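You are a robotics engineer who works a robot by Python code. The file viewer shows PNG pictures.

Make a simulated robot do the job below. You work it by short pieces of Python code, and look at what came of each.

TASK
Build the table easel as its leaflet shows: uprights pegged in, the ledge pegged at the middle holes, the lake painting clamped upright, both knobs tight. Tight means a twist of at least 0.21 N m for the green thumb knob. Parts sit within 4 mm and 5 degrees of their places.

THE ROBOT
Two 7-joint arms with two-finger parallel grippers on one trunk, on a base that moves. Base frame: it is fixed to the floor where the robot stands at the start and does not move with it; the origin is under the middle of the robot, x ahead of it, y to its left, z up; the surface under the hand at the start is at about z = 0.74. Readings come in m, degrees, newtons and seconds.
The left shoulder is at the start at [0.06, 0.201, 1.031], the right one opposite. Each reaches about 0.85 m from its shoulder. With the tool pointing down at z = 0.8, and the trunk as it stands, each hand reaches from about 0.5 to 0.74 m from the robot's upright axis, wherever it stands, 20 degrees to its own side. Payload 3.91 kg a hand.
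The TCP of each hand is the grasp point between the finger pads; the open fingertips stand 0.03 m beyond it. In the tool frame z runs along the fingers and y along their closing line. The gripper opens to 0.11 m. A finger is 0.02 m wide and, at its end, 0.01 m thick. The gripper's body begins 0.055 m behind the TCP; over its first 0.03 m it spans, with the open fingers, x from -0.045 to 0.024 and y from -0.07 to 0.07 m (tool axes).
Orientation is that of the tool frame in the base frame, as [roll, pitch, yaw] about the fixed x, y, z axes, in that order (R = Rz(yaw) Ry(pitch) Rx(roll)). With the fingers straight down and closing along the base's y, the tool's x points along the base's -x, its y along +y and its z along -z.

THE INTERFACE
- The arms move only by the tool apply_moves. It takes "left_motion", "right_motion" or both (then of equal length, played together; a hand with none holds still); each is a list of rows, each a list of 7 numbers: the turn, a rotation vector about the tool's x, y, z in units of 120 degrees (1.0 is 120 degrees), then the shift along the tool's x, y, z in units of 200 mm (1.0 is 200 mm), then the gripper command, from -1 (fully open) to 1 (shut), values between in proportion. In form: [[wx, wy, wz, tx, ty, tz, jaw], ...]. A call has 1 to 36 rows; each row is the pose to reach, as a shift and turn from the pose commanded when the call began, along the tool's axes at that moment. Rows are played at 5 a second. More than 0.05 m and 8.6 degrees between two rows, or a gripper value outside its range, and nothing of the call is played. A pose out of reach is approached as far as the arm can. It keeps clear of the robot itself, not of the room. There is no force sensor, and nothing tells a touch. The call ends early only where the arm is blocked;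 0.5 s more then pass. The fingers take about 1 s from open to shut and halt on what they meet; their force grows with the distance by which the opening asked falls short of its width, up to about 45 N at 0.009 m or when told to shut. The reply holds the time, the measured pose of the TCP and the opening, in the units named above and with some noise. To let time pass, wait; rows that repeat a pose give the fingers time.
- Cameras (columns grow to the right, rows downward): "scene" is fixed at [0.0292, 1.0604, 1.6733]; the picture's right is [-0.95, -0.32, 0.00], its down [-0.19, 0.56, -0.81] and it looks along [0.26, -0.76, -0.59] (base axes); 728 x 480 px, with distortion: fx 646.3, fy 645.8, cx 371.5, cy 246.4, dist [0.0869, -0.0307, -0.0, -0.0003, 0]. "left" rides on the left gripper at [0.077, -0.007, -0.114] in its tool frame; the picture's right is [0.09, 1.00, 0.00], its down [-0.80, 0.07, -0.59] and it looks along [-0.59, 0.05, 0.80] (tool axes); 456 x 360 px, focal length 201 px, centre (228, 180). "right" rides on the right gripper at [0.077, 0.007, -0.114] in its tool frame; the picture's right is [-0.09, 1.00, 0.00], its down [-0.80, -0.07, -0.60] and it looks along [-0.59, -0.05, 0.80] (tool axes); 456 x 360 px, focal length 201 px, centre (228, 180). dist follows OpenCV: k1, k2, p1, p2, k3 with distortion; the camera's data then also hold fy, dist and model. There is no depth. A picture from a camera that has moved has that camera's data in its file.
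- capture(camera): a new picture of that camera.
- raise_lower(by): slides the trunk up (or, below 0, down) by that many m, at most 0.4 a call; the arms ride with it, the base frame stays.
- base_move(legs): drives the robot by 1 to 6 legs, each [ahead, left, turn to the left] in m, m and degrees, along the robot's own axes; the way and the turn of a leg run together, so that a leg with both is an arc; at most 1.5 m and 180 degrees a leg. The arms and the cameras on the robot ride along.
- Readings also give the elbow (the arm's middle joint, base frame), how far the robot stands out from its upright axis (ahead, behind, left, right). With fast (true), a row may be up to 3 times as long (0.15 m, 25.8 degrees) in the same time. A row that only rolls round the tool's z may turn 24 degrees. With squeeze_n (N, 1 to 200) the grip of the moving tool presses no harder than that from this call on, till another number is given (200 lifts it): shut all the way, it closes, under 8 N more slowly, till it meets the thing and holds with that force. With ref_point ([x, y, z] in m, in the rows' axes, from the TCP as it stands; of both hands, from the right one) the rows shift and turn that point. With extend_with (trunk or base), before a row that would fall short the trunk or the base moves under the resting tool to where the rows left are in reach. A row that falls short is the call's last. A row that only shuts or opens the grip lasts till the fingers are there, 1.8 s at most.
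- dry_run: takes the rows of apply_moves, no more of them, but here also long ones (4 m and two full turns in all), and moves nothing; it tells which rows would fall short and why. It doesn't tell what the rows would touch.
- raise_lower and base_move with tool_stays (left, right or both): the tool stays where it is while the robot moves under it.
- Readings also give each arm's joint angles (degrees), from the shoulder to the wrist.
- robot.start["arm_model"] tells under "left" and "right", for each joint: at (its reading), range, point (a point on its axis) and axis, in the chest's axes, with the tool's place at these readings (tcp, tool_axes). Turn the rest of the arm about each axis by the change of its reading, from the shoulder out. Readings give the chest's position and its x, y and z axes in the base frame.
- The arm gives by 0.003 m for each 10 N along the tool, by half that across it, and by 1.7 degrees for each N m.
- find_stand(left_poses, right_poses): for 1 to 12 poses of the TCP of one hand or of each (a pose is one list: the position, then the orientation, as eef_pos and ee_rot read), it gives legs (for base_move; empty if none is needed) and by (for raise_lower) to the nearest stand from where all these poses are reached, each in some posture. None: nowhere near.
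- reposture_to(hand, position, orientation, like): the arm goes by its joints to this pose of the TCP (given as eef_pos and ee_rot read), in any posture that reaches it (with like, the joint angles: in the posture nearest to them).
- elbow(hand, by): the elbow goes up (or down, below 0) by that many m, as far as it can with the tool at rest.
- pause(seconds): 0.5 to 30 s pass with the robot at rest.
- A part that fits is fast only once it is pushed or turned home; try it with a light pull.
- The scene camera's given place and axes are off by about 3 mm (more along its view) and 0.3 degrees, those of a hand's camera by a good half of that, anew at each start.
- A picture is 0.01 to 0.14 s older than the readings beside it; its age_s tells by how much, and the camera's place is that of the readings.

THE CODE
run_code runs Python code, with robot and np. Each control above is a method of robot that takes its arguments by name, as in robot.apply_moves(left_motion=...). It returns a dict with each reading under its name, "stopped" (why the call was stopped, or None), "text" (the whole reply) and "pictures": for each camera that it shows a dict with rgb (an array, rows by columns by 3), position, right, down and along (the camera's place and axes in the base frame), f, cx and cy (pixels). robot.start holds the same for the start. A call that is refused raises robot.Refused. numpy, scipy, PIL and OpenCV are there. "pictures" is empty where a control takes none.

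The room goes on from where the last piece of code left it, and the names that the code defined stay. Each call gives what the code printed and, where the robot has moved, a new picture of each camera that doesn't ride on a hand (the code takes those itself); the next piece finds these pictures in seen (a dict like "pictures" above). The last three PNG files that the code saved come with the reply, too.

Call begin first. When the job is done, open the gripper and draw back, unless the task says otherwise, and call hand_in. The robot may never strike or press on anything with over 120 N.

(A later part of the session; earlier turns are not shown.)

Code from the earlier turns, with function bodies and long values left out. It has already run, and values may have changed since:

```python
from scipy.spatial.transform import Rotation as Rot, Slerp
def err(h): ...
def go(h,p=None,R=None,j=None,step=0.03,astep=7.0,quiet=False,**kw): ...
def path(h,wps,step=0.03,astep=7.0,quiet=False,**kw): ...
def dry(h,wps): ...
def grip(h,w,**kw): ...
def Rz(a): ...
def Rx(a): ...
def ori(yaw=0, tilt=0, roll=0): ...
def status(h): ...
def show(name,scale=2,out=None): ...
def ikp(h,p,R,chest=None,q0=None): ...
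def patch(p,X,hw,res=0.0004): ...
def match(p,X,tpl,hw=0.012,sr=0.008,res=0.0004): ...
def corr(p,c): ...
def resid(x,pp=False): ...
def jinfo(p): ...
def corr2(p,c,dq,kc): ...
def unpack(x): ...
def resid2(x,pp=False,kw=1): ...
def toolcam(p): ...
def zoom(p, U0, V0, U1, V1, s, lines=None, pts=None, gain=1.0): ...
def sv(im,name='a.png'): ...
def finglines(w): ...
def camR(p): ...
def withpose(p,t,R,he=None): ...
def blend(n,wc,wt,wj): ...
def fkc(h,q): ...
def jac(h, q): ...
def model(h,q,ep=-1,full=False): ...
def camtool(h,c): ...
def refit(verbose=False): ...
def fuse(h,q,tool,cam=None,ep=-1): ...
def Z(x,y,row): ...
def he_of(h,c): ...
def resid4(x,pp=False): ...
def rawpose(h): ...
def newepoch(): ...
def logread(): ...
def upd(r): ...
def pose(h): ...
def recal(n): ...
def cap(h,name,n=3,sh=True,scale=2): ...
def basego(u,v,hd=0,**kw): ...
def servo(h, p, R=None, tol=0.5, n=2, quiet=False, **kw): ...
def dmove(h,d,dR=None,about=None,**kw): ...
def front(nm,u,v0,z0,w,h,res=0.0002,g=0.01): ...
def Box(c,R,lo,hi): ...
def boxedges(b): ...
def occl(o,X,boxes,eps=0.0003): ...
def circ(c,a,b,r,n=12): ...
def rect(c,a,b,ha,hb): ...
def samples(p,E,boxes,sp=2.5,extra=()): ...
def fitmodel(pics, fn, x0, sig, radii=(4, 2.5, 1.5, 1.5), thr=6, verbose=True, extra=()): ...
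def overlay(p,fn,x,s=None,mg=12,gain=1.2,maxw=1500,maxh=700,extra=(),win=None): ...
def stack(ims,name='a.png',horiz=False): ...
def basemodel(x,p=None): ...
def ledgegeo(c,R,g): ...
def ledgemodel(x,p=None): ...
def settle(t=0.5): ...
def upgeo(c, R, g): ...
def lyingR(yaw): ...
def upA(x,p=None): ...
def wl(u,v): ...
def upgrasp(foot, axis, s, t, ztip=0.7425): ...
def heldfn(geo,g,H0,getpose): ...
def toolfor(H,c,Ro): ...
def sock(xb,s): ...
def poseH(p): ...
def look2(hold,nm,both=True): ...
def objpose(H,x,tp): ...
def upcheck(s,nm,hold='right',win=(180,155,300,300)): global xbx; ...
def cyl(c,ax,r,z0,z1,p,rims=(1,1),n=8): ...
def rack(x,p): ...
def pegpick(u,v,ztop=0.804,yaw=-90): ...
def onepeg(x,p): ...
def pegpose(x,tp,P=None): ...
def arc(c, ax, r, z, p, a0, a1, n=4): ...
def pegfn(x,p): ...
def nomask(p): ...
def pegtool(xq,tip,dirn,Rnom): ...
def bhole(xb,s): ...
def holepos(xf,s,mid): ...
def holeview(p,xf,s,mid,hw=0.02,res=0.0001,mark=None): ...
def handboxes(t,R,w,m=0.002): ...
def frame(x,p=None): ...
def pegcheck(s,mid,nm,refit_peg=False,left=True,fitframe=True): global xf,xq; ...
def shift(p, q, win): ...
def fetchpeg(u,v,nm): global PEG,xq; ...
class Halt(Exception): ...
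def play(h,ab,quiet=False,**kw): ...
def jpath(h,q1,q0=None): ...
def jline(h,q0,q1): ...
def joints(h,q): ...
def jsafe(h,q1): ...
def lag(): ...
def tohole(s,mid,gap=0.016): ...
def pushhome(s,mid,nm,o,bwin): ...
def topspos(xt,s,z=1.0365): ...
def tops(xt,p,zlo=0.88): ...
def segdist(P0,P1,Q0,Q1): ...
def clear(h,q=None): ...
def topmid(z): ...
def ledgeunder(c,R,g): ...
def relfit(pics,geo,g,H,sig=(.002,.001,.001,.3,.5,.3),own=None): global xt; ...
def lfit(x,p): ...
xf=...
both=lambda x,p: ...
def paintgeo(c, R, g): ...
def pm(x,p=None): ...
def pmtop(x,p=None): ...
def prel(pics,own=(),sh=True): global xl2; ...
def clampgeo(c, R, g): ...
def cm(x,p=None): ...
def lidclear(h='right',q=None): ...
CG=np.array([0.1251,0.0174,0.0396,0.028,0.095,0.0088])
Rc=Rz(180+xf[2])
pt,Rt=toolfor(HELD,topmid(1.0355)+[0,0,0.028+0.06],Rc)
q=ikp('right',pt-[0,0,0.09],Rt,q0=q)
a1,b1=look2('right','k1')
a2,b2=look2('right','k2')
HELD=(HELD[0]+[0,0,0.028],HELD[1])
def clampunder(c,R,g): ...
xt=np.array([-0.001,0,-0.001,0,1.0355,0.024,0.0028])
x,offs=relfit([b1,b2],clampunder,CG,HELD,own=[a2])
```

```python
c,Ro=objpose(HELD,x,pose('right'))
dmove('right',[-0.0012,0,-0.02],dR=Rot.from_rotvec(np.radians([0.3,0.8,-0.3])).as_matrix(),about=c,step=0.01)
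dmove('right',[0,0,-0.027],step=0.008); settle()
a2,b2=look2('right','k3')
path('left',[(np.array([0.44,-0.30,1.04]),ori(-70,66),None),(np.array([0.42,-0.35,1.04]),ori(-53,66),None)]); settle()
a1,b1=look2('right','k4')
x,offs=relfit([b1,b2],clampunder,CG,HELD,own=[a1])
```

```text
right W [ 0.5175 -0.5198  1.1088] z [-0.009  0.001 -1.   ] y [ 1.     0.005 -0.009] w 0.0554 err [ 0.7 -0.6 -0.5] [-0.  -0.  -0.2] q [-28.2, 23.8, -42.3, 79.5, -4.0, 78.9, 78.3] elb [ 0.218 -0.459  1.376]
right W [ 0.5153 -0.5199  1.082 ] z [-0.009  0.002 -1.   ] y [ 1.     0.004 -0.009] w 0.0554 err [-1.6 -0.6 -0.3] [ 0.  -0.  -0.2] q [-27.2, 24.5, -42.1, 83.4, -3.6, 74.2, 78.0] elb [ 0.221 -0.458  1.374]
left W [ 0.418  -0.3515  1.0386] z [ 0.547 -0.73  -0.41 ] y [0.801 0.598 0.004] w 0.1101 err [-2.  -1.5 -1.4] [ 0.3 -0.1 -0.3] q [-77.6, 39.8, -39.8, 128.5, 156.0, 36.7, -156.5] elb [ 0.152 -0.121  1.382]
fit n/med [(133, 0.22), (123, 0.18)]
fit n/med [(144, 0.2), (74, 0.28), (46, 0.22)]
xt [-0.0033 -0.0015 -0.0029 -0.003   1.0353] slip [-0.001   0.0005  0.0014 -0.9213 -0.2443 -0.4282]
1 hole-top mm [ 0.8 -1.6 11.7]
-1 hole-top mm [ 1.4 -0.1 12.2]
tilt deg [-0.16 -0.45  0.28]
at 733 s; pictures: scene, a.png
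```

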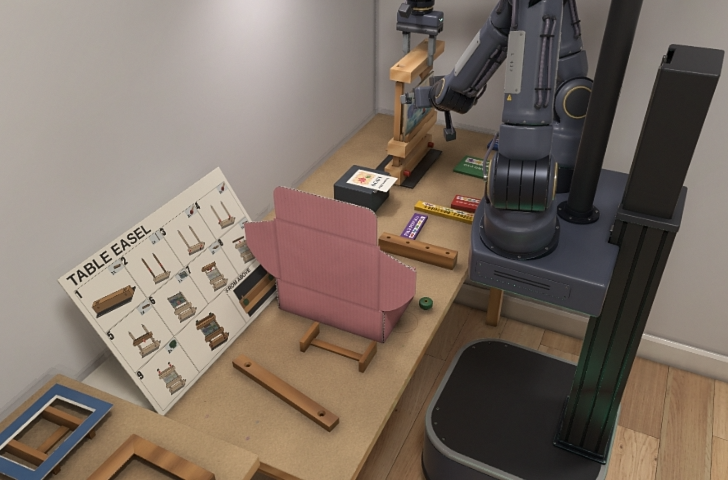

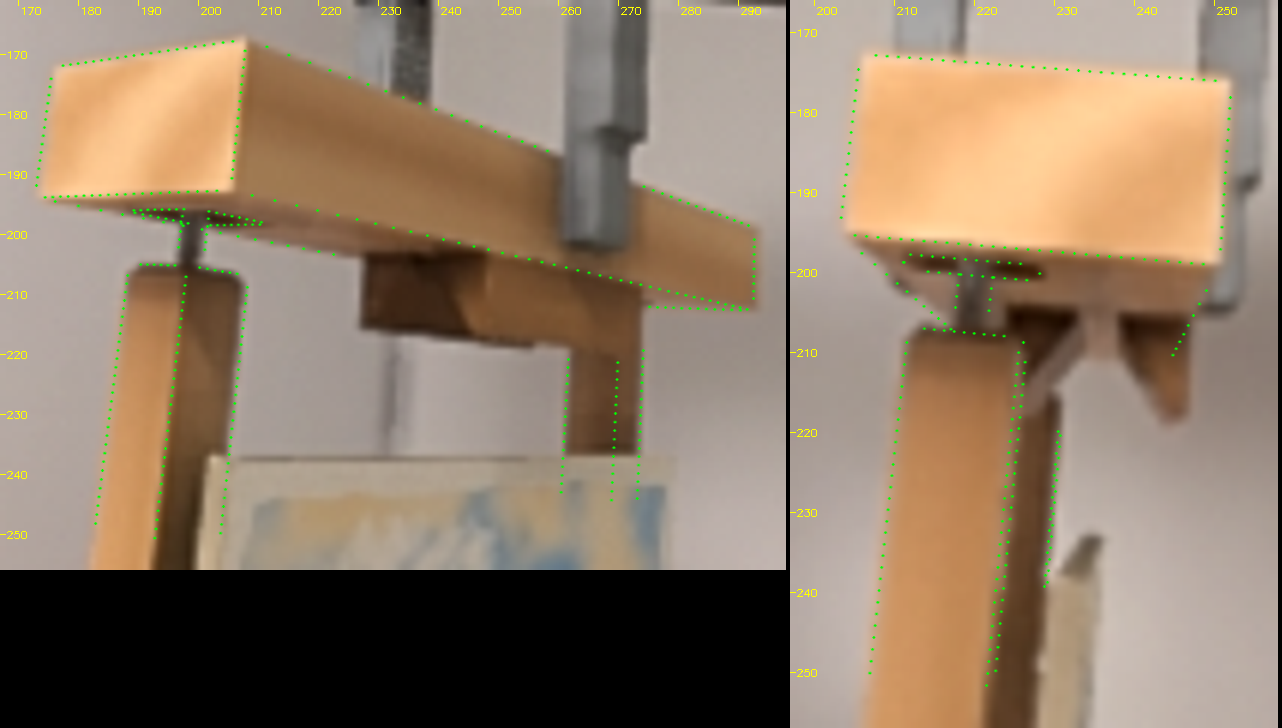

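```python
dmove('right',[-0.0005,0.0008,-0.008],step=0.004)
e0=err('right')[0][2]
for i in range(5):
    dmove('right',[0,0,-0.005],step=0.0025)
    e=err('right')[0]
    if e[2]>2.2: print('resist'); break
settle(); a1,b1=look2('right','k5')
path('left',[(np.array([0.44,-0.30,1.03]),ori(-70,66),None),(np.array([0.505,-0.30,1.02]),ori(-89,66),None)]); settle()
a2,b2=look2('right','k6')
stack([zoom(b1,160,160,310,270,6,gain=1.2),zoom(b2,195,160,265,270,6,gain=1.2)],'a.png',True)
```

```text
right W [ 0.5155 -0.5179  1.075 ] z [-0.009  0.001 -1.   ] y [ 1.     0.005 -0.009] w 0.0554 err [-0.8  0.5  0.7] [-0.  -0.  -0.2] q [-27.1, 25.0, -42.0, 84.3, -3.4, 72.9, 78.1] elb [ 0.223 -0.458  1.376]
right W [ 0.5163 -0.5188  1.07  ] z [-0.008  0.002 -1.   ] y [ 1.     0.004 -0.008] w 0.0554 err [ 0.  -0.4  0.7] [ 0.  -0.1 -0.2] q [-26.7, 25.3, -41.9, 84.7, -3.2, 72.1, 77.9] elb [ 0.227 -0.458  1.374]
right W [ 0.5165 -0.518   1.0635] z [-0.01   0.002 -1.   ] y [ 1.     0.004 -0.01 ] w 0.0554 err [ 0.2  0.4 -0.8] [ 0.  -0.  -0.2] q [-26.4, 25.7, -41.8, 85.4, -3.0, 71.1, 77.8] elb [ 0.23  -0.456  1.372]
right W [ 0.5156 -0.5179  1.0596] z [-0.009  0.003 -1.   ] y [ 1.     0.004 -0.009] w 0.0554 err [-0.7  0.5  0.3] [ 0.1 -0.1 -0.2] q [-26.2, 25.8, -41.7, 86.0, -2.9, 70.3, 77.7] elb [ 0.229 -0.458  1.375]
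right W [ 0.5157 -0.5188  1.055 ] z [-0.009  0.002 -1.   ] y [ 1.     0.004 -0.009] w 0.0554 err [-0.6 -0.4  0.7] [ 0.  -0.  -0.2] q [-25.9, 26.1, -41.7, 86.4, -2.8, 69.6, 77.5] elb [ 0.232 -0.455  1.375]
right W [ 0.516  -0.5181  1.0496] z [-0.009  0.001 -1.   ] y [ 1.     0.005 -0.009] w 0.0554 err [-0.3  0.3  0.3] [ 0.  -0.  -0.2] q [-25.6, 26.5, -41.5, 86.9, -2.6, 68.7, 77.4] elb [ 0.232 -0.455  1.37 ]
left W [ 0.5013 -0.3006  1.019 ] z [ 0.016 -0.913 -0.408] y [ 1.     0.017 -0.001] w 0.1101 err [-3.7 -0.6 -1. ] [ 0.1  0.  -0. ] q [-41.3, 47.2, -36.4, 102.6, 88.6, 67.0, -134.3] elb [ 0.287 -0.088  1.336]
at 741 s; pictures: scene, a.png
```

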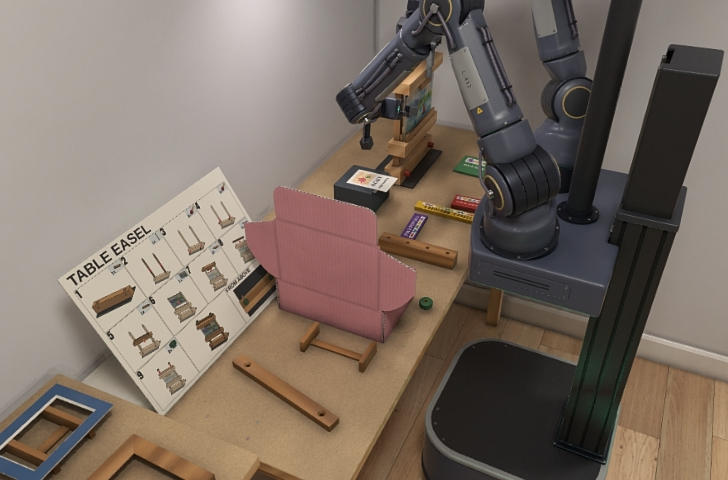

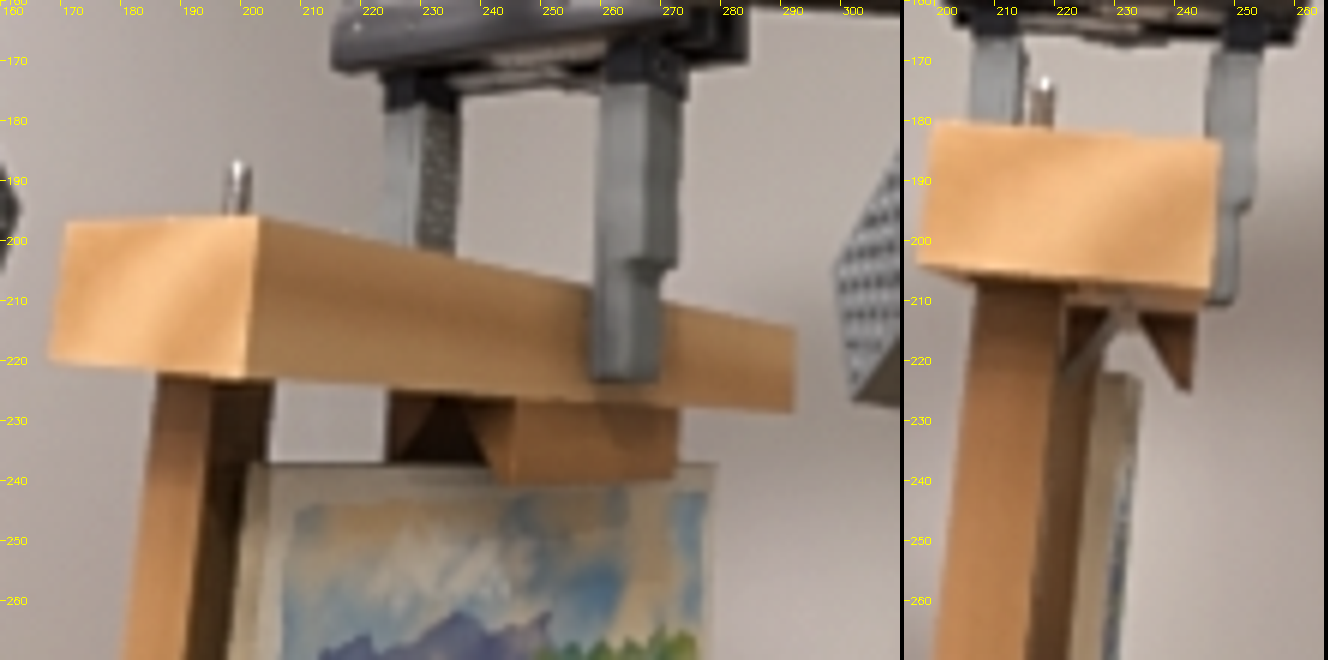

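```python
dmove('right',[0,0,-0.009],step=0.003)
for i in range(7):
    dmove('right',[0,0,-0.002],step=0.002)
    e=err('right')[0]
    if e[2]>1.8: print('resist'); break
settle(); a2,b2=look2('right','k7'); print(err('right'))
sv(zoom(b2,195,160,265,270,8,gain=1.2),'a.png')
```

```text
right W [ 0.5154 -0.5194  1.0415] z [-0.009  0.002 -1.   ] y [ 1.     0.005 -0.009] w 0.0554 err [-0.9 -0.9  1.2] [ 0.  -0.1 -0.2] q [-25.1, 26.8, -41.4, 87.9, -2.4, 67.3, 77.1] elb [ 0.234 -0.455  1.372]
right W [ 0.5157 -0.5178  1.0394] z [-0.009  0.002 -1.   ] y [ 1.     0.004 -0.009] w 0.0554 err [-0.6  0.6  1.1] [ 0.  -0.  -0.2] q [-25.2, 27.0, -41.4, 88.1, -2.3, 67.0, 77.3] elb [ 0.237 -0.454  1.372]
right W [ 0.5155 -0.5186  1.0381] z [-0.007  0.001 -1.   ] y [ 1.     0.003 -0.007] w 0.0554 err [-0.8 -0.2  1.8] [-0.  -0.1 -0.3] q [-25.0, 27.0, -41.4, 88.3, -2.3, 66.6, 77.2] elb [ 0.236 -0.455  1.37 ]
resist
(array([-0.952 ,  0.5121,  1.5474]), array([ 0.0294, -0.0972, -0.1767]))
at 744 s; pictures: scene, a.png
```

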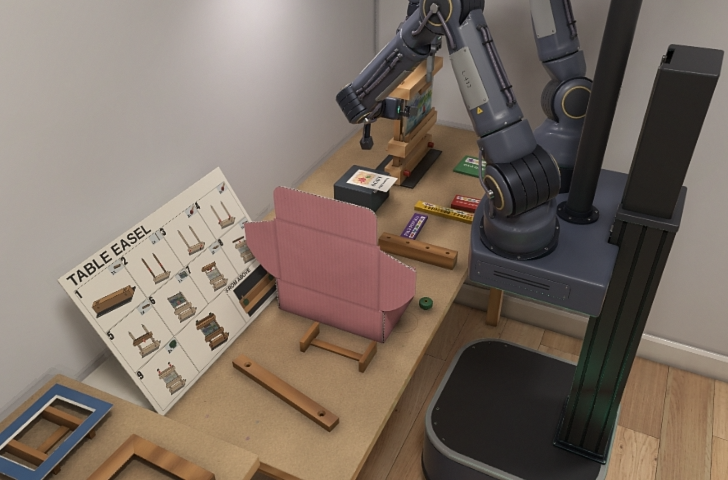

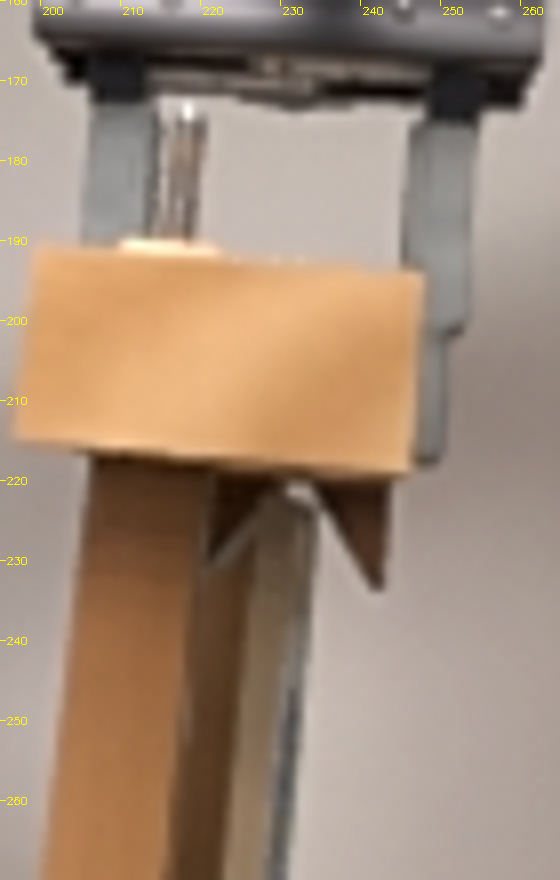

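```python
for i in range(6):
    dmove('right',[0,0,-0.0015],step=0.002)
    e=err('right')[0]
    if e[2]>2.9: print('resist'); break
settle(); a2,b2=look2('right','k8'); print(err('right'))
sv(zoom(b2,195,160,265,270,8,gain=1.2),'a.png')
```

```text
right W [ 0.5159 -0.5182  1.0357] z [-0.009  0.001 -1.   ] y [ 1.     0.005 -0.009] w 0.0554 err [-0.4  0.2  0.9] [-0.  -0.  -0.2] q [-24.9, 27.3, -41.3, 88.4, -2.2, 66.4, 77.1] elb [ 0.239 -0.455  1.369]
right W [ 0.5152 -0.5177  1.0344] z [-0.009  0.001 -1.   ] y [ 1.     0.005 -0.009] w 0.0554 err [-1.1  0.7  1.1] [-0.  -0.  -0.2] q [-24.9, 27.3, -41.3, 88.7, -2.2, 66.1, 77.1] elb [ 0.239 -0.455  1.369]
right W [ 0.5157 -0.5181  1.0327] z [-0.008  0.005 -1.   ] y [ 1.     0.005 -0.008] w 0.0554 err [-0.6  0.3  0.9] [ 0.2 -0.1 -0.2] q [-24.6, 27.4, -41.2, 88.7, -1.9, 65.9, 76.9] elb [ 0.241 -0.457  1.371]
right W [ 0.5153 -0.518   1.0323] z [-0.009  0.005 -1.   ] y [ 1.     0.005 -0.009] w 0.0554 err [-1.1  0.4  2.1] [ 0.2 -0.  -0.2] q [-24.6, 27.4, -41.2, 88.8, -1.9, 65.9, 76.9] elb [ 0.241 -0.457  1.371]
right W [ 0.5155 -0.5177  1.0326] z [-0.008  0.005 -1.   ] y [ 1.     0.005 -0.008] w 0.0554 err [-0.8  0.8  3.8] [ 0.2 -0.1 -0.2] q [-24.6, 27.4, -41.2, 88.8, -1.9, 65.8, 76.9] elb [ 0.241 -0.457  1.371]
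resist
(array([-0.6724,  1.2933,  3.7644]), array([ 0.2642, -0.0085, -0.0785]))
at 747 s; pictures: scene, a.png
```

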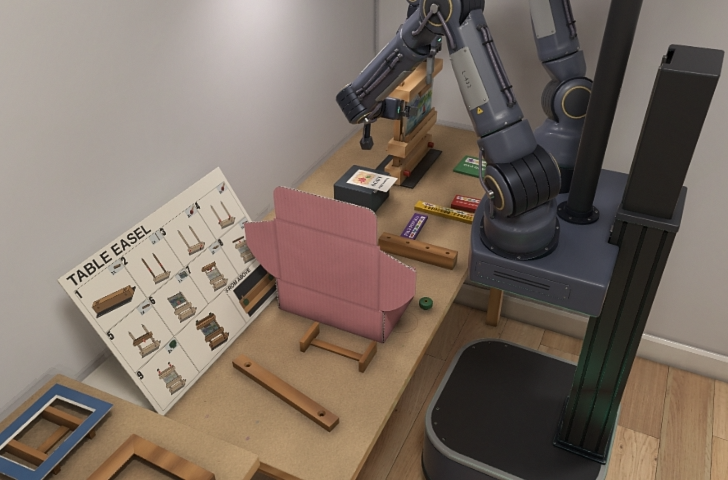

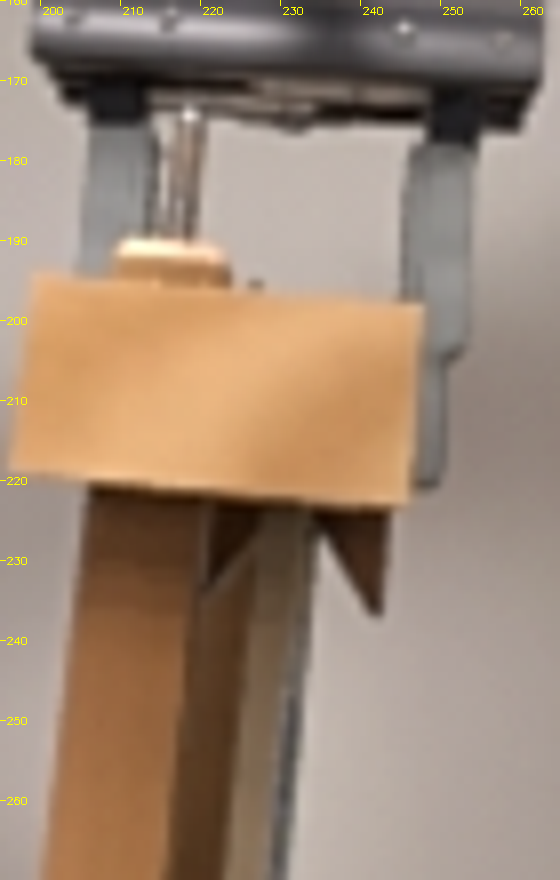

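```python
dmove('right',[0,0,0.003],step=0.003)
grip('right',0.064); grip('right',0.08)
dmove('right',[0,0,0.05],step=0.012); dmove('right',[0,0,0.07],step=0.025); settle()
cap('left','k9',sh=False); cap('right','k9r')
path('left',[(np.array([0.44,-0.30,1.02]),ori(-70,64),None),(np.array([0.41,-0.35,1.02]),ori(-53,62),None)]); settle(); cap('left','k10')
```

```text
right W [ 0.5156 -0.5174  1.033 ] z [-0.009  0.005 -1.   ] y [ 1.     0.005 -0.009] w 0.0554 err [-0.8  1.   1.3] [ 0.2 -0.1 -0.1] q [-24.7, 27.3, -41.2, 88.8, -2.0, 65.9, 77.0] elb [ 0.236 -0.453  1.37 ]
right W [ 0.5154 -0.5179  1.033 ] z [-0.01   0.004 -1.   ] y [ 1.     0.006 -0.01 ] w 0.0647 err [-0.9  0.5  1.2] [ 0.2  0.  -0.1] q [-24.6, 27.4, -41.2, 88.7, -2.0, 66.0, 76.9] elb [ 0.235 -0.455  1.366]
right W [ 0.5161 -0.5173  1.0326] z [-0.01   0.006 -1.   ] y [ 1.     0.005 -0.01 ] w 0.0797 err [-0.3  1.1  0.8] [ 0.3  0.  -0.2] q [-24.5, 27.5, -41.1, 88.6, -1.8, 66.0, 76.9] elb [ 0.239 -0.455  1.37 ]
right W [ 0.5152 -0.5196  1.0832] z [-0.011  0.005 -1.   ] y [ 1.     0.005 -0.011] w 0.0797 err [-1.1 -1.2  1.5] [ 0.2  0.1 -0.2] q [-27.0, 24.4, -41.7, 83.2, -3.7, 74.6, 78.2] elb [ 0.221 -0.459  1.373]
right W [ 0.5159 -0.5166  1.1538] z [-0.01   0.006 -1.   ] y [ 1.     0.005 -0.01 ] w 0.0797 err [-0.4  1.8  2. ] [ 0.3 -0.  -0.2] q [-29.3, 22.4, -41.5, 73.0, -4.9, 86.9, 79.3] elb [ 0.211 -0.46   1.377]
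left W [ 0.4102 -0.3515  1.0182] z [ 0.53  -0.707 -0.468] y [ 0.8    0.6   -0.002] w 0.1101 err [ 0.2 -1.5 -1.8] [-0.2  0.1 -0.1] q [-81.2, 43.7, -43.1, 128.8, 153.2, 36.3, -150.1] elb [ 0.137 -0.141  1.377]
at 755 s; pictures: scene, k9r.png, k10.png
```

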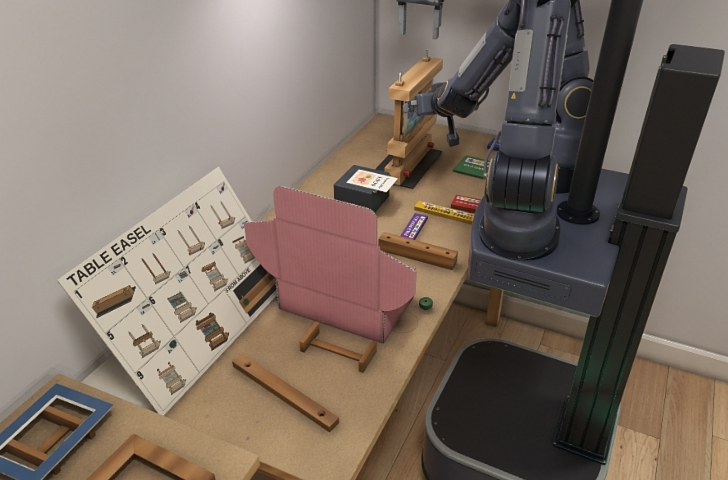

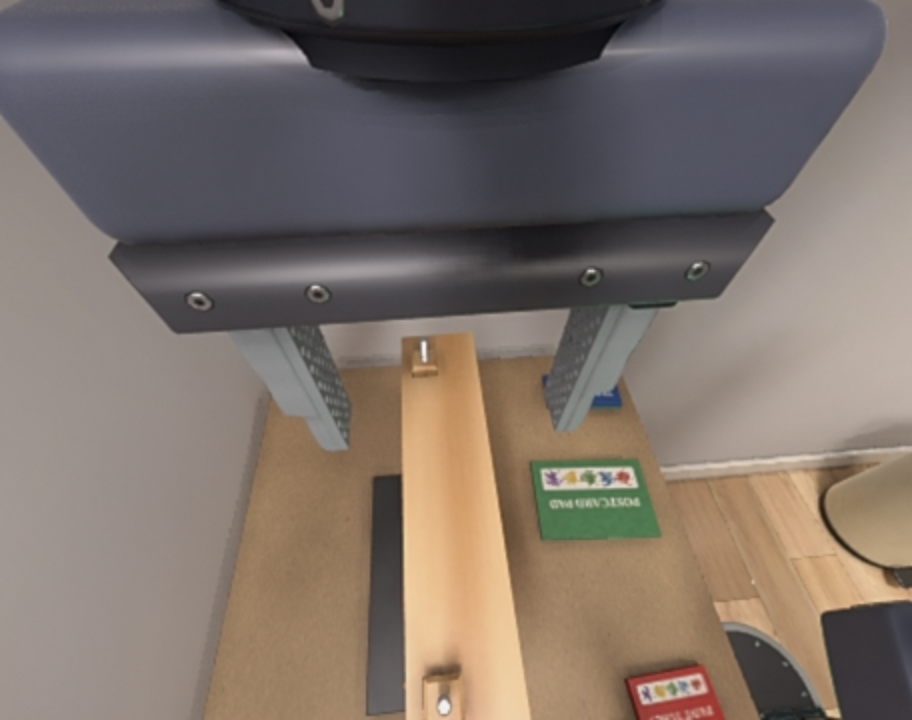

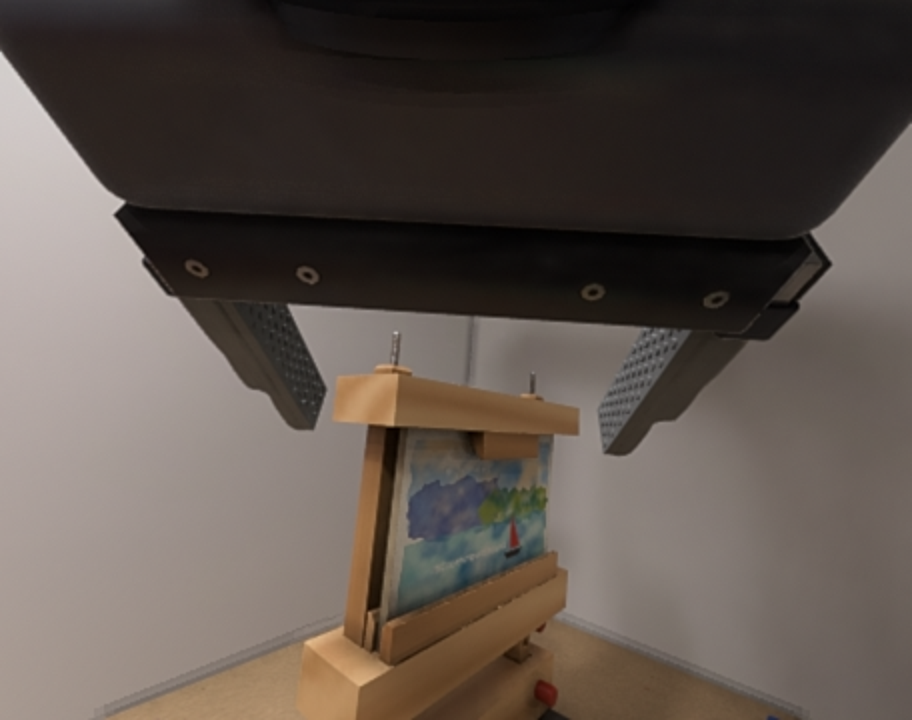

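```python
path('left',[(np.array([0.44,-0.29,1.04]),ori(-68,60),None),(np.array([0.46,-0.15,1.11]),ori(-55,35),None),(np.array([0.45,-0.02,1.17]),ori(-20,10),None)])
go('right',np.array([0.45,-0.43,1.17]),ori(-40,0)); go('right',np.array([0.45,-0.42,1.17]),ori(-12,0)); grip('right',0.045)
basego(-0.10,-0.207); basego(-0.10,0.54); status('right')
go('right',np.array([0.40,0.40,1.02]),ori(-12,12)); settle(); cap('right','t1')
go('right',np.array([0.40,0.39,0.88]),ori(-12.6,0)); settle(); cap('right','t2'); print(lidclear())
```

```text
left W [ 0.4494 -0.0186  1.1683] z [ 0.166 -0.058 -0.984] y [0.34  0.941 0.002] w 0.1101 err [-0.6  1.4 -1.7] [ 0.1 -0.1  0.2] q [-87.0, 33.5, -102.2, 96.1, 19.3, 77.5, -35.8] elb [ 0.114 -0.085  1.391]
right W [ 0.4497 -0.4298  1.1705] z [-0.002 -0.002 -1.   ] y [ 0.646  0.763 -0.003] w 0.0797 err [-0.3  0.2  0.5] [-0.1  0.1 -0.3] q [-40.6, 10.3, -29.9, 87.6, -14.7, 87.5, 51.4] elb [ 0.143 -0.488  1.389]
right W [ 0.4489 -0.4202  1.1706] z [-0.     0.003 -1.   ] y [0.208 0.978 0.003] w 0.0797 err [-1.1 -0.2  0.6] [ 0.2  0.  -0. ] q [-38.6, 10.3, -26.0, 87.8, -14.9, 87.5, 25.1] elb [ 0.145 -0.488  1.39 ]
right W [ 0.4486 -0.4207  1.1705] z [-0.002  0.003 -1.   ] y [0.208 0.978 0.002] w 0.0444 err [-1.4 -0.7  0.5] [ 0.2  0.1 -0. ] q [-38.5, 10.3, -26.0, 87.8, -14.9, 87.6, 25.0] elb [ 0.143 -0.49   1.39 ]
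(new stand)
robot W [-0.1075 -0.2072] 0.1 chest z 1.064 [-0.508, 0.082] [0.458, 0.287, 0.287, 0.347]
(new stand)
robot W [-0.1023  0.5678] 0.8 chest z 1.0645 [-0.508, 0.082] [0.459, 0.287, 0.287, 0.347]
right W [0.3117 0.3623 1.1707] z [-0.002  0.004 -1.   ] y [0.18  0.984 0.004] w 0.0444 err [0. 0. 0.] [0. 0. 0.] q [-38.5, 10.3, -26.0, 87.8, -14.9, 87.6, 25.0] elb [0.01  0.283 1.391]
right W [0.3992 0.4002 1.02  ] z [ 0.204 -0.048 -0.978] y [ 0.21   0.978 -0.004] w 0.0444 err [-0.8  0.2  0. ] [-0.3 -0.  -0.1] q [-33.1, 27.8, -26.3, 97.7, -16.4, 50.0, 30.8] elb [0.092 0.343 1.373]
right W [0.3998 0.3909 0.8795] z [ 0.005 -0.003 -1.   ] y [ 0.214  0.977 -0.002] w 0.0444 err [-0.2  0.9 -0.5] [-0.2 -0.3  0.2] q [-18.5, 45.1, -20.7, 95.4, -8.5, 42.6, 22.8] elb [0.189 0.353 1.315]
[np.float64(0.203), np.float64(0.225)]
at 775 s; pictures: scene, t1.png, t2.png
```

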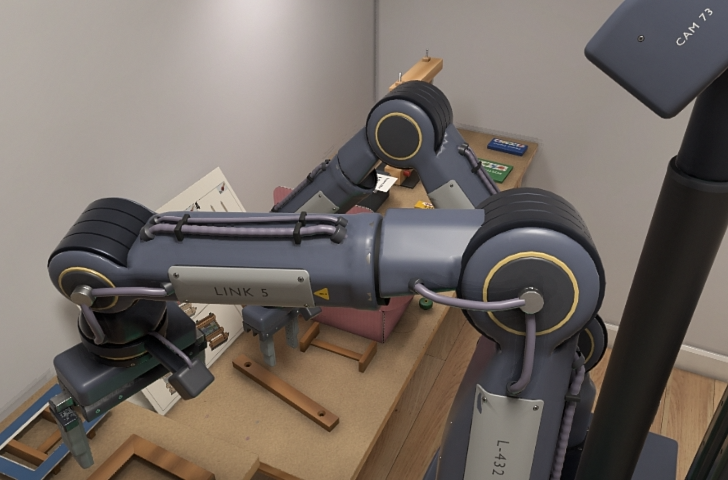

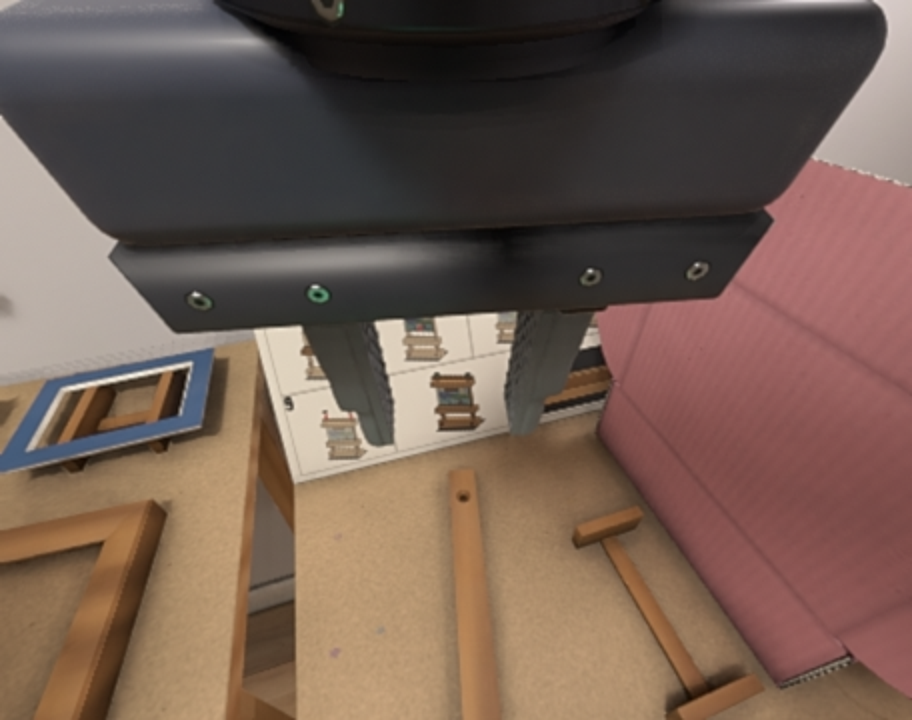

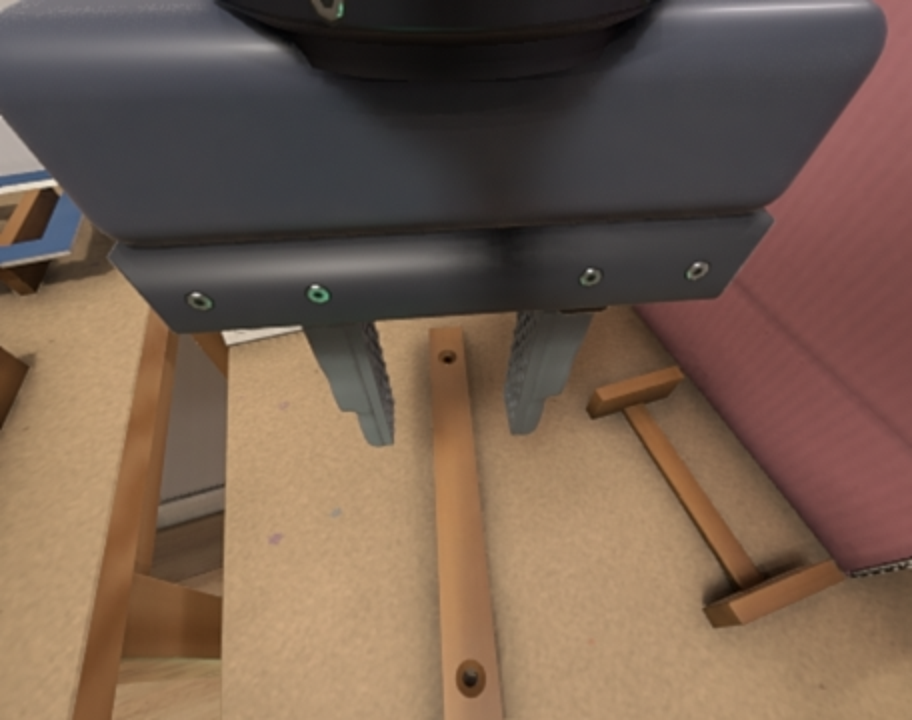

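```python
def bargeo(c,R,g,under=True):
    # c: centre of the bottom face; R[:,1] along the bar
    hl,hw,ht,sp,rc=g[:5]; a,b,z=R.T
    B=[Box(c,R,[-hw,-hl,0],[hw,hl,ht])]; E=boxedges(B[0])
    for s in(1,-1):
        E+=circ(c+b*s*sp+z*ht,a,b,rc)
        if under: E+=circ(c+b*s*sp,a,b,rc)
    return E,B
def bm(x,p=None): return bargeo(np.array([x[0],x[1],0.74]),Rz(x[2]),x[3:],False)
xb=fitmodel(['c1','c2','c4','c7','c8'],bm,[0.408,0.3876,-102.6,0.124,0.012,0.014,0.095,0.007],[.004,.004,2,.004,.002,.002,0,.001],radii=(6,4,2.5,1.5,1.2)); print(xb)
xb2=fitmodel(['t1','t2'],bm,xb,[.004,.004,2,0,0,0,0,0],radii=(4,2.5,1.5,1.2)); print(xb2)
stack([overlay(n,bm,xb,maxw=500,maxh=900) for n in('c2','c4')]+[overlay(n,bm,xb2,maxw=500,maxh=900) for n in('t1','t2')],'a.png',True)
```

```text
fit n/med [(151, 0.14), (154, 0.33), (194, 0.23), (117, 0.21), (83, 0.29)]
[   0.4061    0.3866 -103.3511    0.1236    0.0129    0.0154    0.095     0.0059]
fit n/med [(103, 0.19), (95, 0.18)]
[   0.4067    0.386  -103.5094    0.1236    0.0129    0.0154    0.095     0.0059]
at 775 s; pictures: a.png
```

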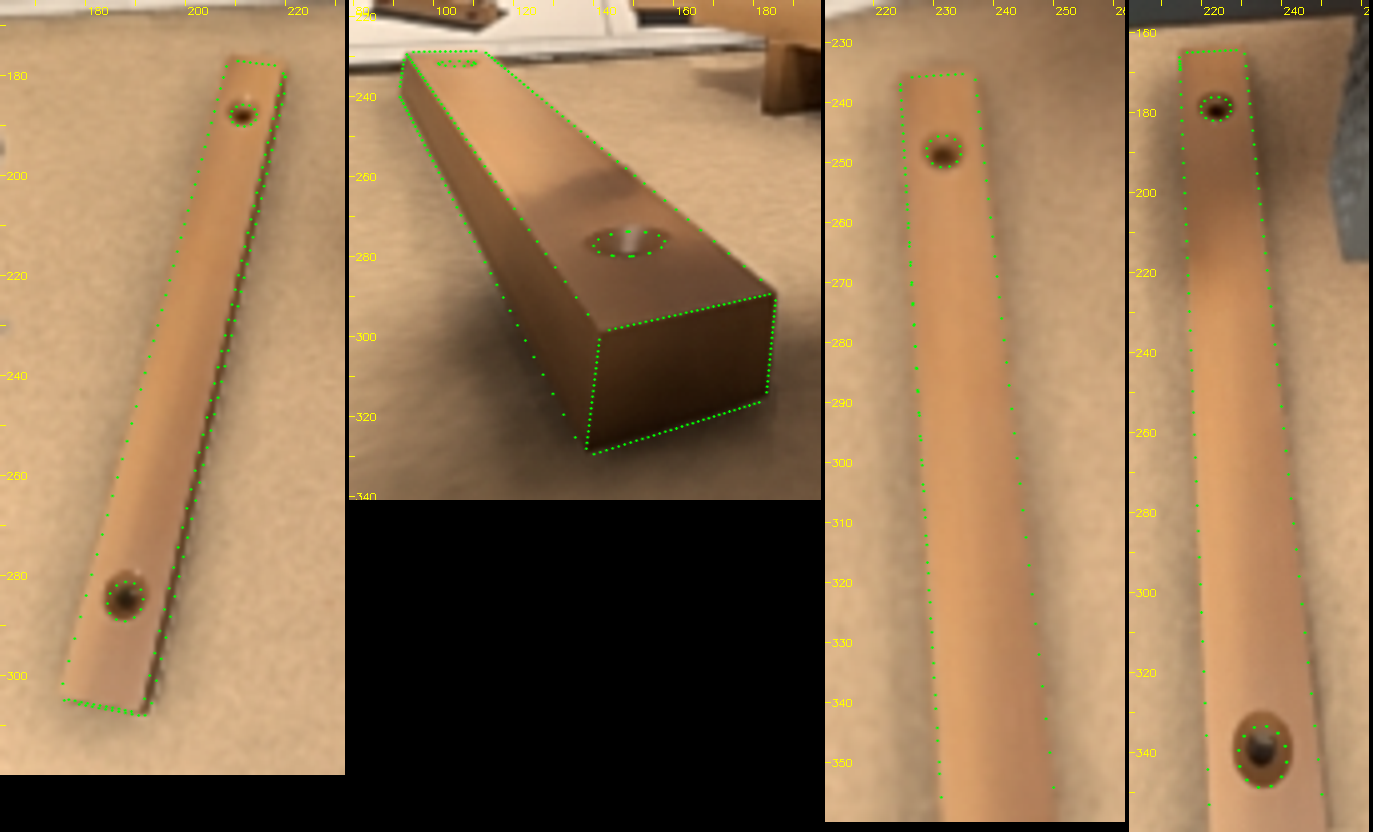

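```python
BG=np.array([0.124,0.013,0.0154,0.095,0.007]); yb=xb2[2]+90; Rg=ori(yb,0); cb=np.array([xb2[0],xb2[1],0.74])
pg=cb+Rg[:,0]*0.017+[0,0,0.0325]
servo('right',pg+[0,0,0.035],Rg,step=0.02); settle(); cap('right','t3',sh=False)
xb3=fitmodel(['t2','t3'],bm,np.r_[xb2[:3],BG],[.004,.004,2,0,0,0,0,0],radii=(3,1.5,1.2)); print(xb3)
yb=xb3[2]+90; Rg=ori(yb,0); cb=np.array([xb3[0],xb3[1],0.74]); pg=cb+Rg[:,0]*0.017+[0,0,0.0325]
servo('right',pg,Rg,step=0.008)
grip('right',0.032); grip('right',0.0,squeeze_n=200); settle(); status('right')
t,R=pose('right'); h=R.T@(cb-t); h[1]=0; HELD=(h,np.array([[0,-1,0],[-1,0,0],[0,0,-1.]]).T); print(HELD)
dmove('right',[0,0,0.03],step=0.008); settle(); a=look2('right','t4',both=False); show('t4o')
```

```text
right W [0.3898 0.3906 0.8073] z [-0.002 -0.002 -1.   ] y [ 0.232  0.973 -0.003] w 0.0444 err [-0.8  0.6 -1. ] [ 0.  0. -0.] q [-15.1, 53.7, -20.1, 96.8, -7.6, 32.5, 23.3] elb [0.222 0.361 1.277]
fit n/med [(104, 0.19), (73, 0.11)]
[   0.408     0.3858 -103.4525    0.124     0.013     0.0154    0.095     0.007 ]
right W [0.3914 0.39   0.7731] z [-0.001 -0.002 -1.   ] y [ 0.232  0.973 -0.002] w 0.0444 err [-0.4  1.3  0. ] [-0.2  0.1  0.1] q [-13.1, 58.5, -19.6, 95.4, -7.4, 28.7, 23.1] elb [0.241 0.364 1.253]
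right W [0.3919 0.3895 0.7732] z [ 0.007  0.001 -1.   ] y [0.232 0.973 0.002] w 0.0327 err [0.2 0.8 0.1] [-0.1 -0.4  0.1] q [-12.9, 58.3, -19.5, 95.6, -7.4, 28.1, 22.9] elb [0.241 0.363 1.254]
right W [0.3905 0.3892 0.7719] z [ 0.004  0.    -1.   ] y [0.233 0.973 0.001] w 0.0252 err [-1.2  0.4 -1.2] [-0.1 -0.2  0. ] q [-12.8, 58.4, -19.5, 95.7, -7.4, 28.1, 22.9] elb [0.241 0.363 1.254]
right W [0.3905 0.3892 0.7719] z [ 0.004  0.    -1.   ] y [0.233 0.973 0.001] w 0.0252 err [-1.2  0.4 -1.2] [-0.1 -0.2  0. ] q [-12.8, 58.4, -19.5, 95.7, -7.4, 28.1, 22.9] elb [0.241 0.363 1.254]
(array([-0.0177,  0.    ,  0.032 ]), array([[ 0., -1.,  0.],
       [-1.,  0.,  0.],
       [ 0.,  0., -1.]]))
right W [0.3908 0.3891 0.8036] z [ 0.005  0.    -1.   ] y [0.232 0.973 0.001] w 0.0252 err [-1.   0.4  0.5] [-0.1 -0.2  0.1] q [-14.6, 54.0, -20.0, 96.9, -7.6, 31.5, 23.0] elb [0.226 0.361 1.277]
at 783 s; pictures: scene, t4o.png
```

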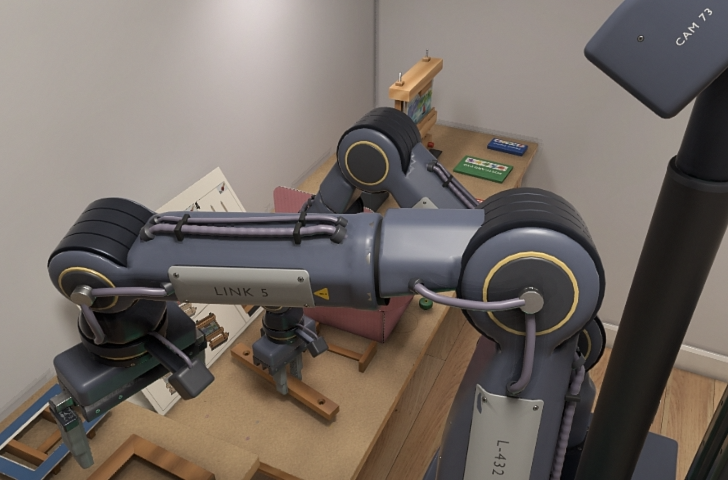

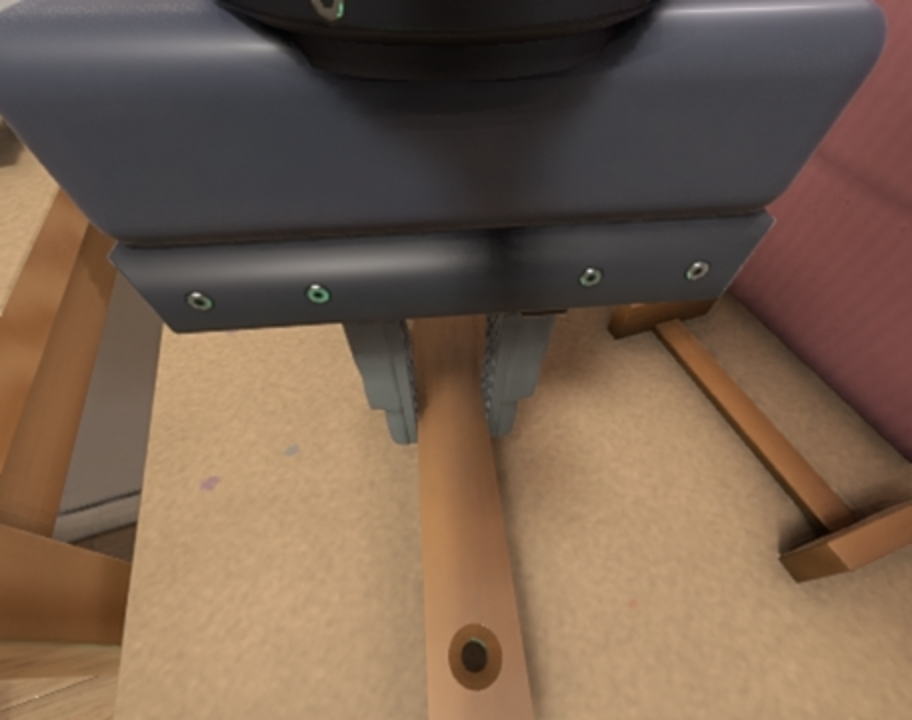

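```python
path('right',[(np.array([0.37,0.39,0.95]),ori(-13,0),None),(np.array([0.32,0.37,1.16]),ori(-13,0),None)],step=0.025)
go('right',np.array([0.31,0.36,1.17]),ori(-89.5,0),step=0.02,astep=6)
basego(-0.10,-0.18); basego(0.04,-0.207); status('left'); status('right')
Rc=Rz(180+xf[2])
pt,Rt=toolfor(HELD,topmid(1.0355)+[0,0,0.036],Rc); print(pt)
go('right',pt+[0,0,0.05],Rt,step=0.02); servo('right',pt,Rt,step=0.012)
```

```text
right W [0.3208 0.3677 1.1626] z [-0.002 -0.001 -1.   ] y [ 0.223  0.975 -0.002] w 0.0252 err [ 0.8 -2.3  2.6] [-0.1  0.1  0.1] q [-34.5, 11.9, -21.9, 87.4, -15.2, 86.3, 28.1] elb [0.019 0.286 1.388]
right W [0.3107 0.3622 1.1695] z [-0.002  0.003 -1.   ] y [ 1.     0.009 -0.002] w 0.0252 err [ 0.7  2.2 -0.5] [ 0.1  0.1 -0. ] q [-40.6, 10.2, -28.5, 88.2, -14.6, 87.3, 103.8] elb [0.007 0.285 1.391]
(new stand)
robot W [-0.0919 -0.1782] 1.4 chest z 1.0646 [-0.508, 0.082] [0.466, 0.287, 0.287, 0.345]
(new stand)
robot W [ 0.0356 -0.2073] 0.0 chest z 1.0644 [-0.508, 0.082] [0.467, 0.287, 0.287, 0.345]
left W [ 0.4464 -0.0114  1.1673] z [ 0.166 -0.056 -0.985] y [0.325 0.946 0.001] w 0.1101 err [0. 0. 0.] [0. 0. 0.] q [-86.6, 33.5, -101.8, 96.0, 19.4, 77.4, -35.8] elb [ 0.11  -0.082  1.393]
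right W [ 0.4499 -0.4145  1.1686] z [-0.002  0.003 -1.   ] y [ 1.    -0.005 -0.003] w 0.0252 err [0. 0. 0.] [0. 0. 0.] q [-40.5, 10.2, -28.5, 88.2, -14.6, 87.2, 103.6] elb [ 0.143 -0.491  1.39 ]
[ 0.5259 -0.5018  1.1035]
right W [ 0.5264 -0.4997  1.1524] z [-0.002 -0.002 -1.   ] y [ 1.     0.005 -0.002] w 0.0252 err [ 0.5  2.1 -1.1] [-0.1  0.1 -0.2] q [-24.1, 22.0, -32.2, 72.2, -8.6, 86.8, 84.0] elb [ 0.214 -0.467  1.376]
right W [ 0.5262 -0.502   1.1025] z [-0.006 -0.002 -1.   ] y [ 1.     0.005 -0.006] w 0.0252 err [-0.1  1.2  0.5] [-0.1  0.2 -0. ] q [-22.3, 23.1, -32.3, 79.6, -8.1, 78.2, 83.5] elb [ 0.221 -0.468  1.376]
at 799 s; pictures: scene
```

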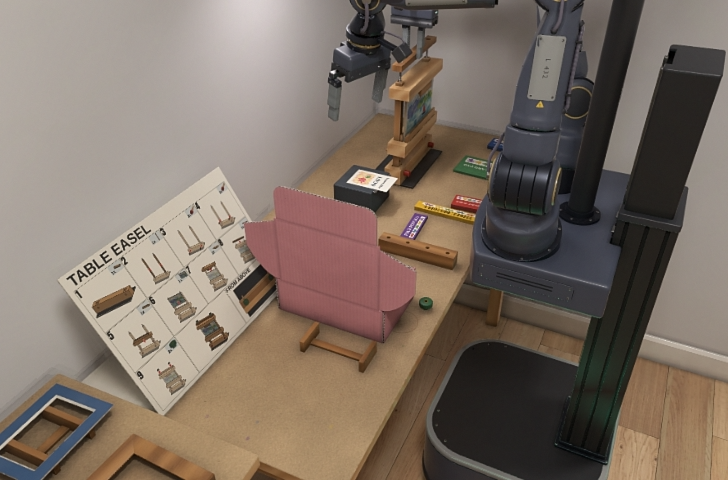

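```python
SIDE=(np.array([0.52,-0.31,1.06]),ori(-90,66),None); MID=(np.array([0.44,-0.31,1.06]),ori(-70,66),None); DIAG=(np.array([0.42,-0.37,1.06]),ori(-52,66),None)
path('left',[(np.array([0.46,-0.14,1.12]),ori(-55,35),None),(np.array([0.46,-0.26,1.07]),ori(-75,58),None),DIAG]); settle()
a1,b1=look2('right','t5'); show('t5x')
path('left',[MID,SIDE]); settle()
a2,b2=look2('right','t6'); show('t6o')
def clampbox(): return [Box(topmid(0.9984),Rz(180+xf[2]),[-0.0174,-0.1251,0],[0.0396,0.1251,0.028])]
def relfit2(pics,geo,g,H,own=(),sig=(.002,.001,.001,.3,.5,.3)):
    global xt
    fn=heldfn(geo,g,H,poseH); ex=fn(np.zeros(6),pics[0])[1]
    xt=fitmodel(pics,lambda x,p:tops(x,p,1.01),np.concatenate([xt[:5],[0.0245,0.0028]]),[.002,.002,.002,.002,.001,0.001,0],radii=(3,2,1.2),extra=ex+clampbox())
    x=fitmodel(pics+list(own),fn,np.zeros(6),sig,radii=(3,2,1.2),extra=tops(xt,pics[0])[1])
    c,Ro=objpose(H,x,pics[-1]['hp']); print('xt',xt,'slip',x); offs=[]
    for s in(1,-1):
        hole=c-Ro[:,1]*s*0.095; o=hole-topspos(xt,s,xt[4]+xt[5])[0]; offs.append(o); print(s,'hole-tip mm',(o*1000).round(1))
    print('tilt deg',np.degrees(Rot.from_matrix(Ro@Rz(180+xf[2]).T).as_rotvec()).round(2))
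    both=lambda y,p:(fn(x,p)[0]+tops(xt,p,1.01)[0],fn(x,p)[1]+tops(xt,p,1.01)[1]+clampbox())
    stack([overlay(p,both,None,maxw=1100,maxh=750,mg=6) for p in pics],'a.png',True); return x,np.array(offs)
x,offs=relfit2([b1,b2],bargeo,BG,HELD,own=[a2])
```

```text
left W [ 0.4191 -0.3705  1.0635] z [ 0.562 -0.722 -0.404] y [ 0.788  0.615 -0.003] w 0.1101 err [-0.9 -0.5  3.5] [-0.3  0.  -0. ] q [-87.2, 42.4, -47.6, 123.7, 151.1, 32.3, -144.0] elb [ 0.109 -0.134  1.376]
left W [ 0.5201 -0.3113  1.0628] z [-0.003 -0.913 -0.408] y [ 1.    -0.003 -0.002] w 0.1101 err [ 0.1 -1.3  2.8] [ 0.1  0.1 -0.2] q [-45.0, 47.4, -39.8, 94.0, 85.5, 70.3, -123.8] elb [ 0.276 -0.093  1.338]
fit n/med [(60, 0.23), (54, 0.19)]
fit n/med [(128, 0.25), (57, 0.41), (72, 0.34)]
xt [-0.0036 -0.0002 -0.0033 -0.0011  1.034   0.0252  0.0028] slip [ 0.0008  0.0007  0.0001 -2.2699  0.1595  0.0064]
1 hole-tip mm [ 0.5 -1.8 12.5]
-1 hole-tip mm [-0.5 -0.8 11.9]
tilt deg [ 0.18 -2.1  -0.21]
at 806 s; pictures: scene, t5x.png, t6o.png, a.png
```

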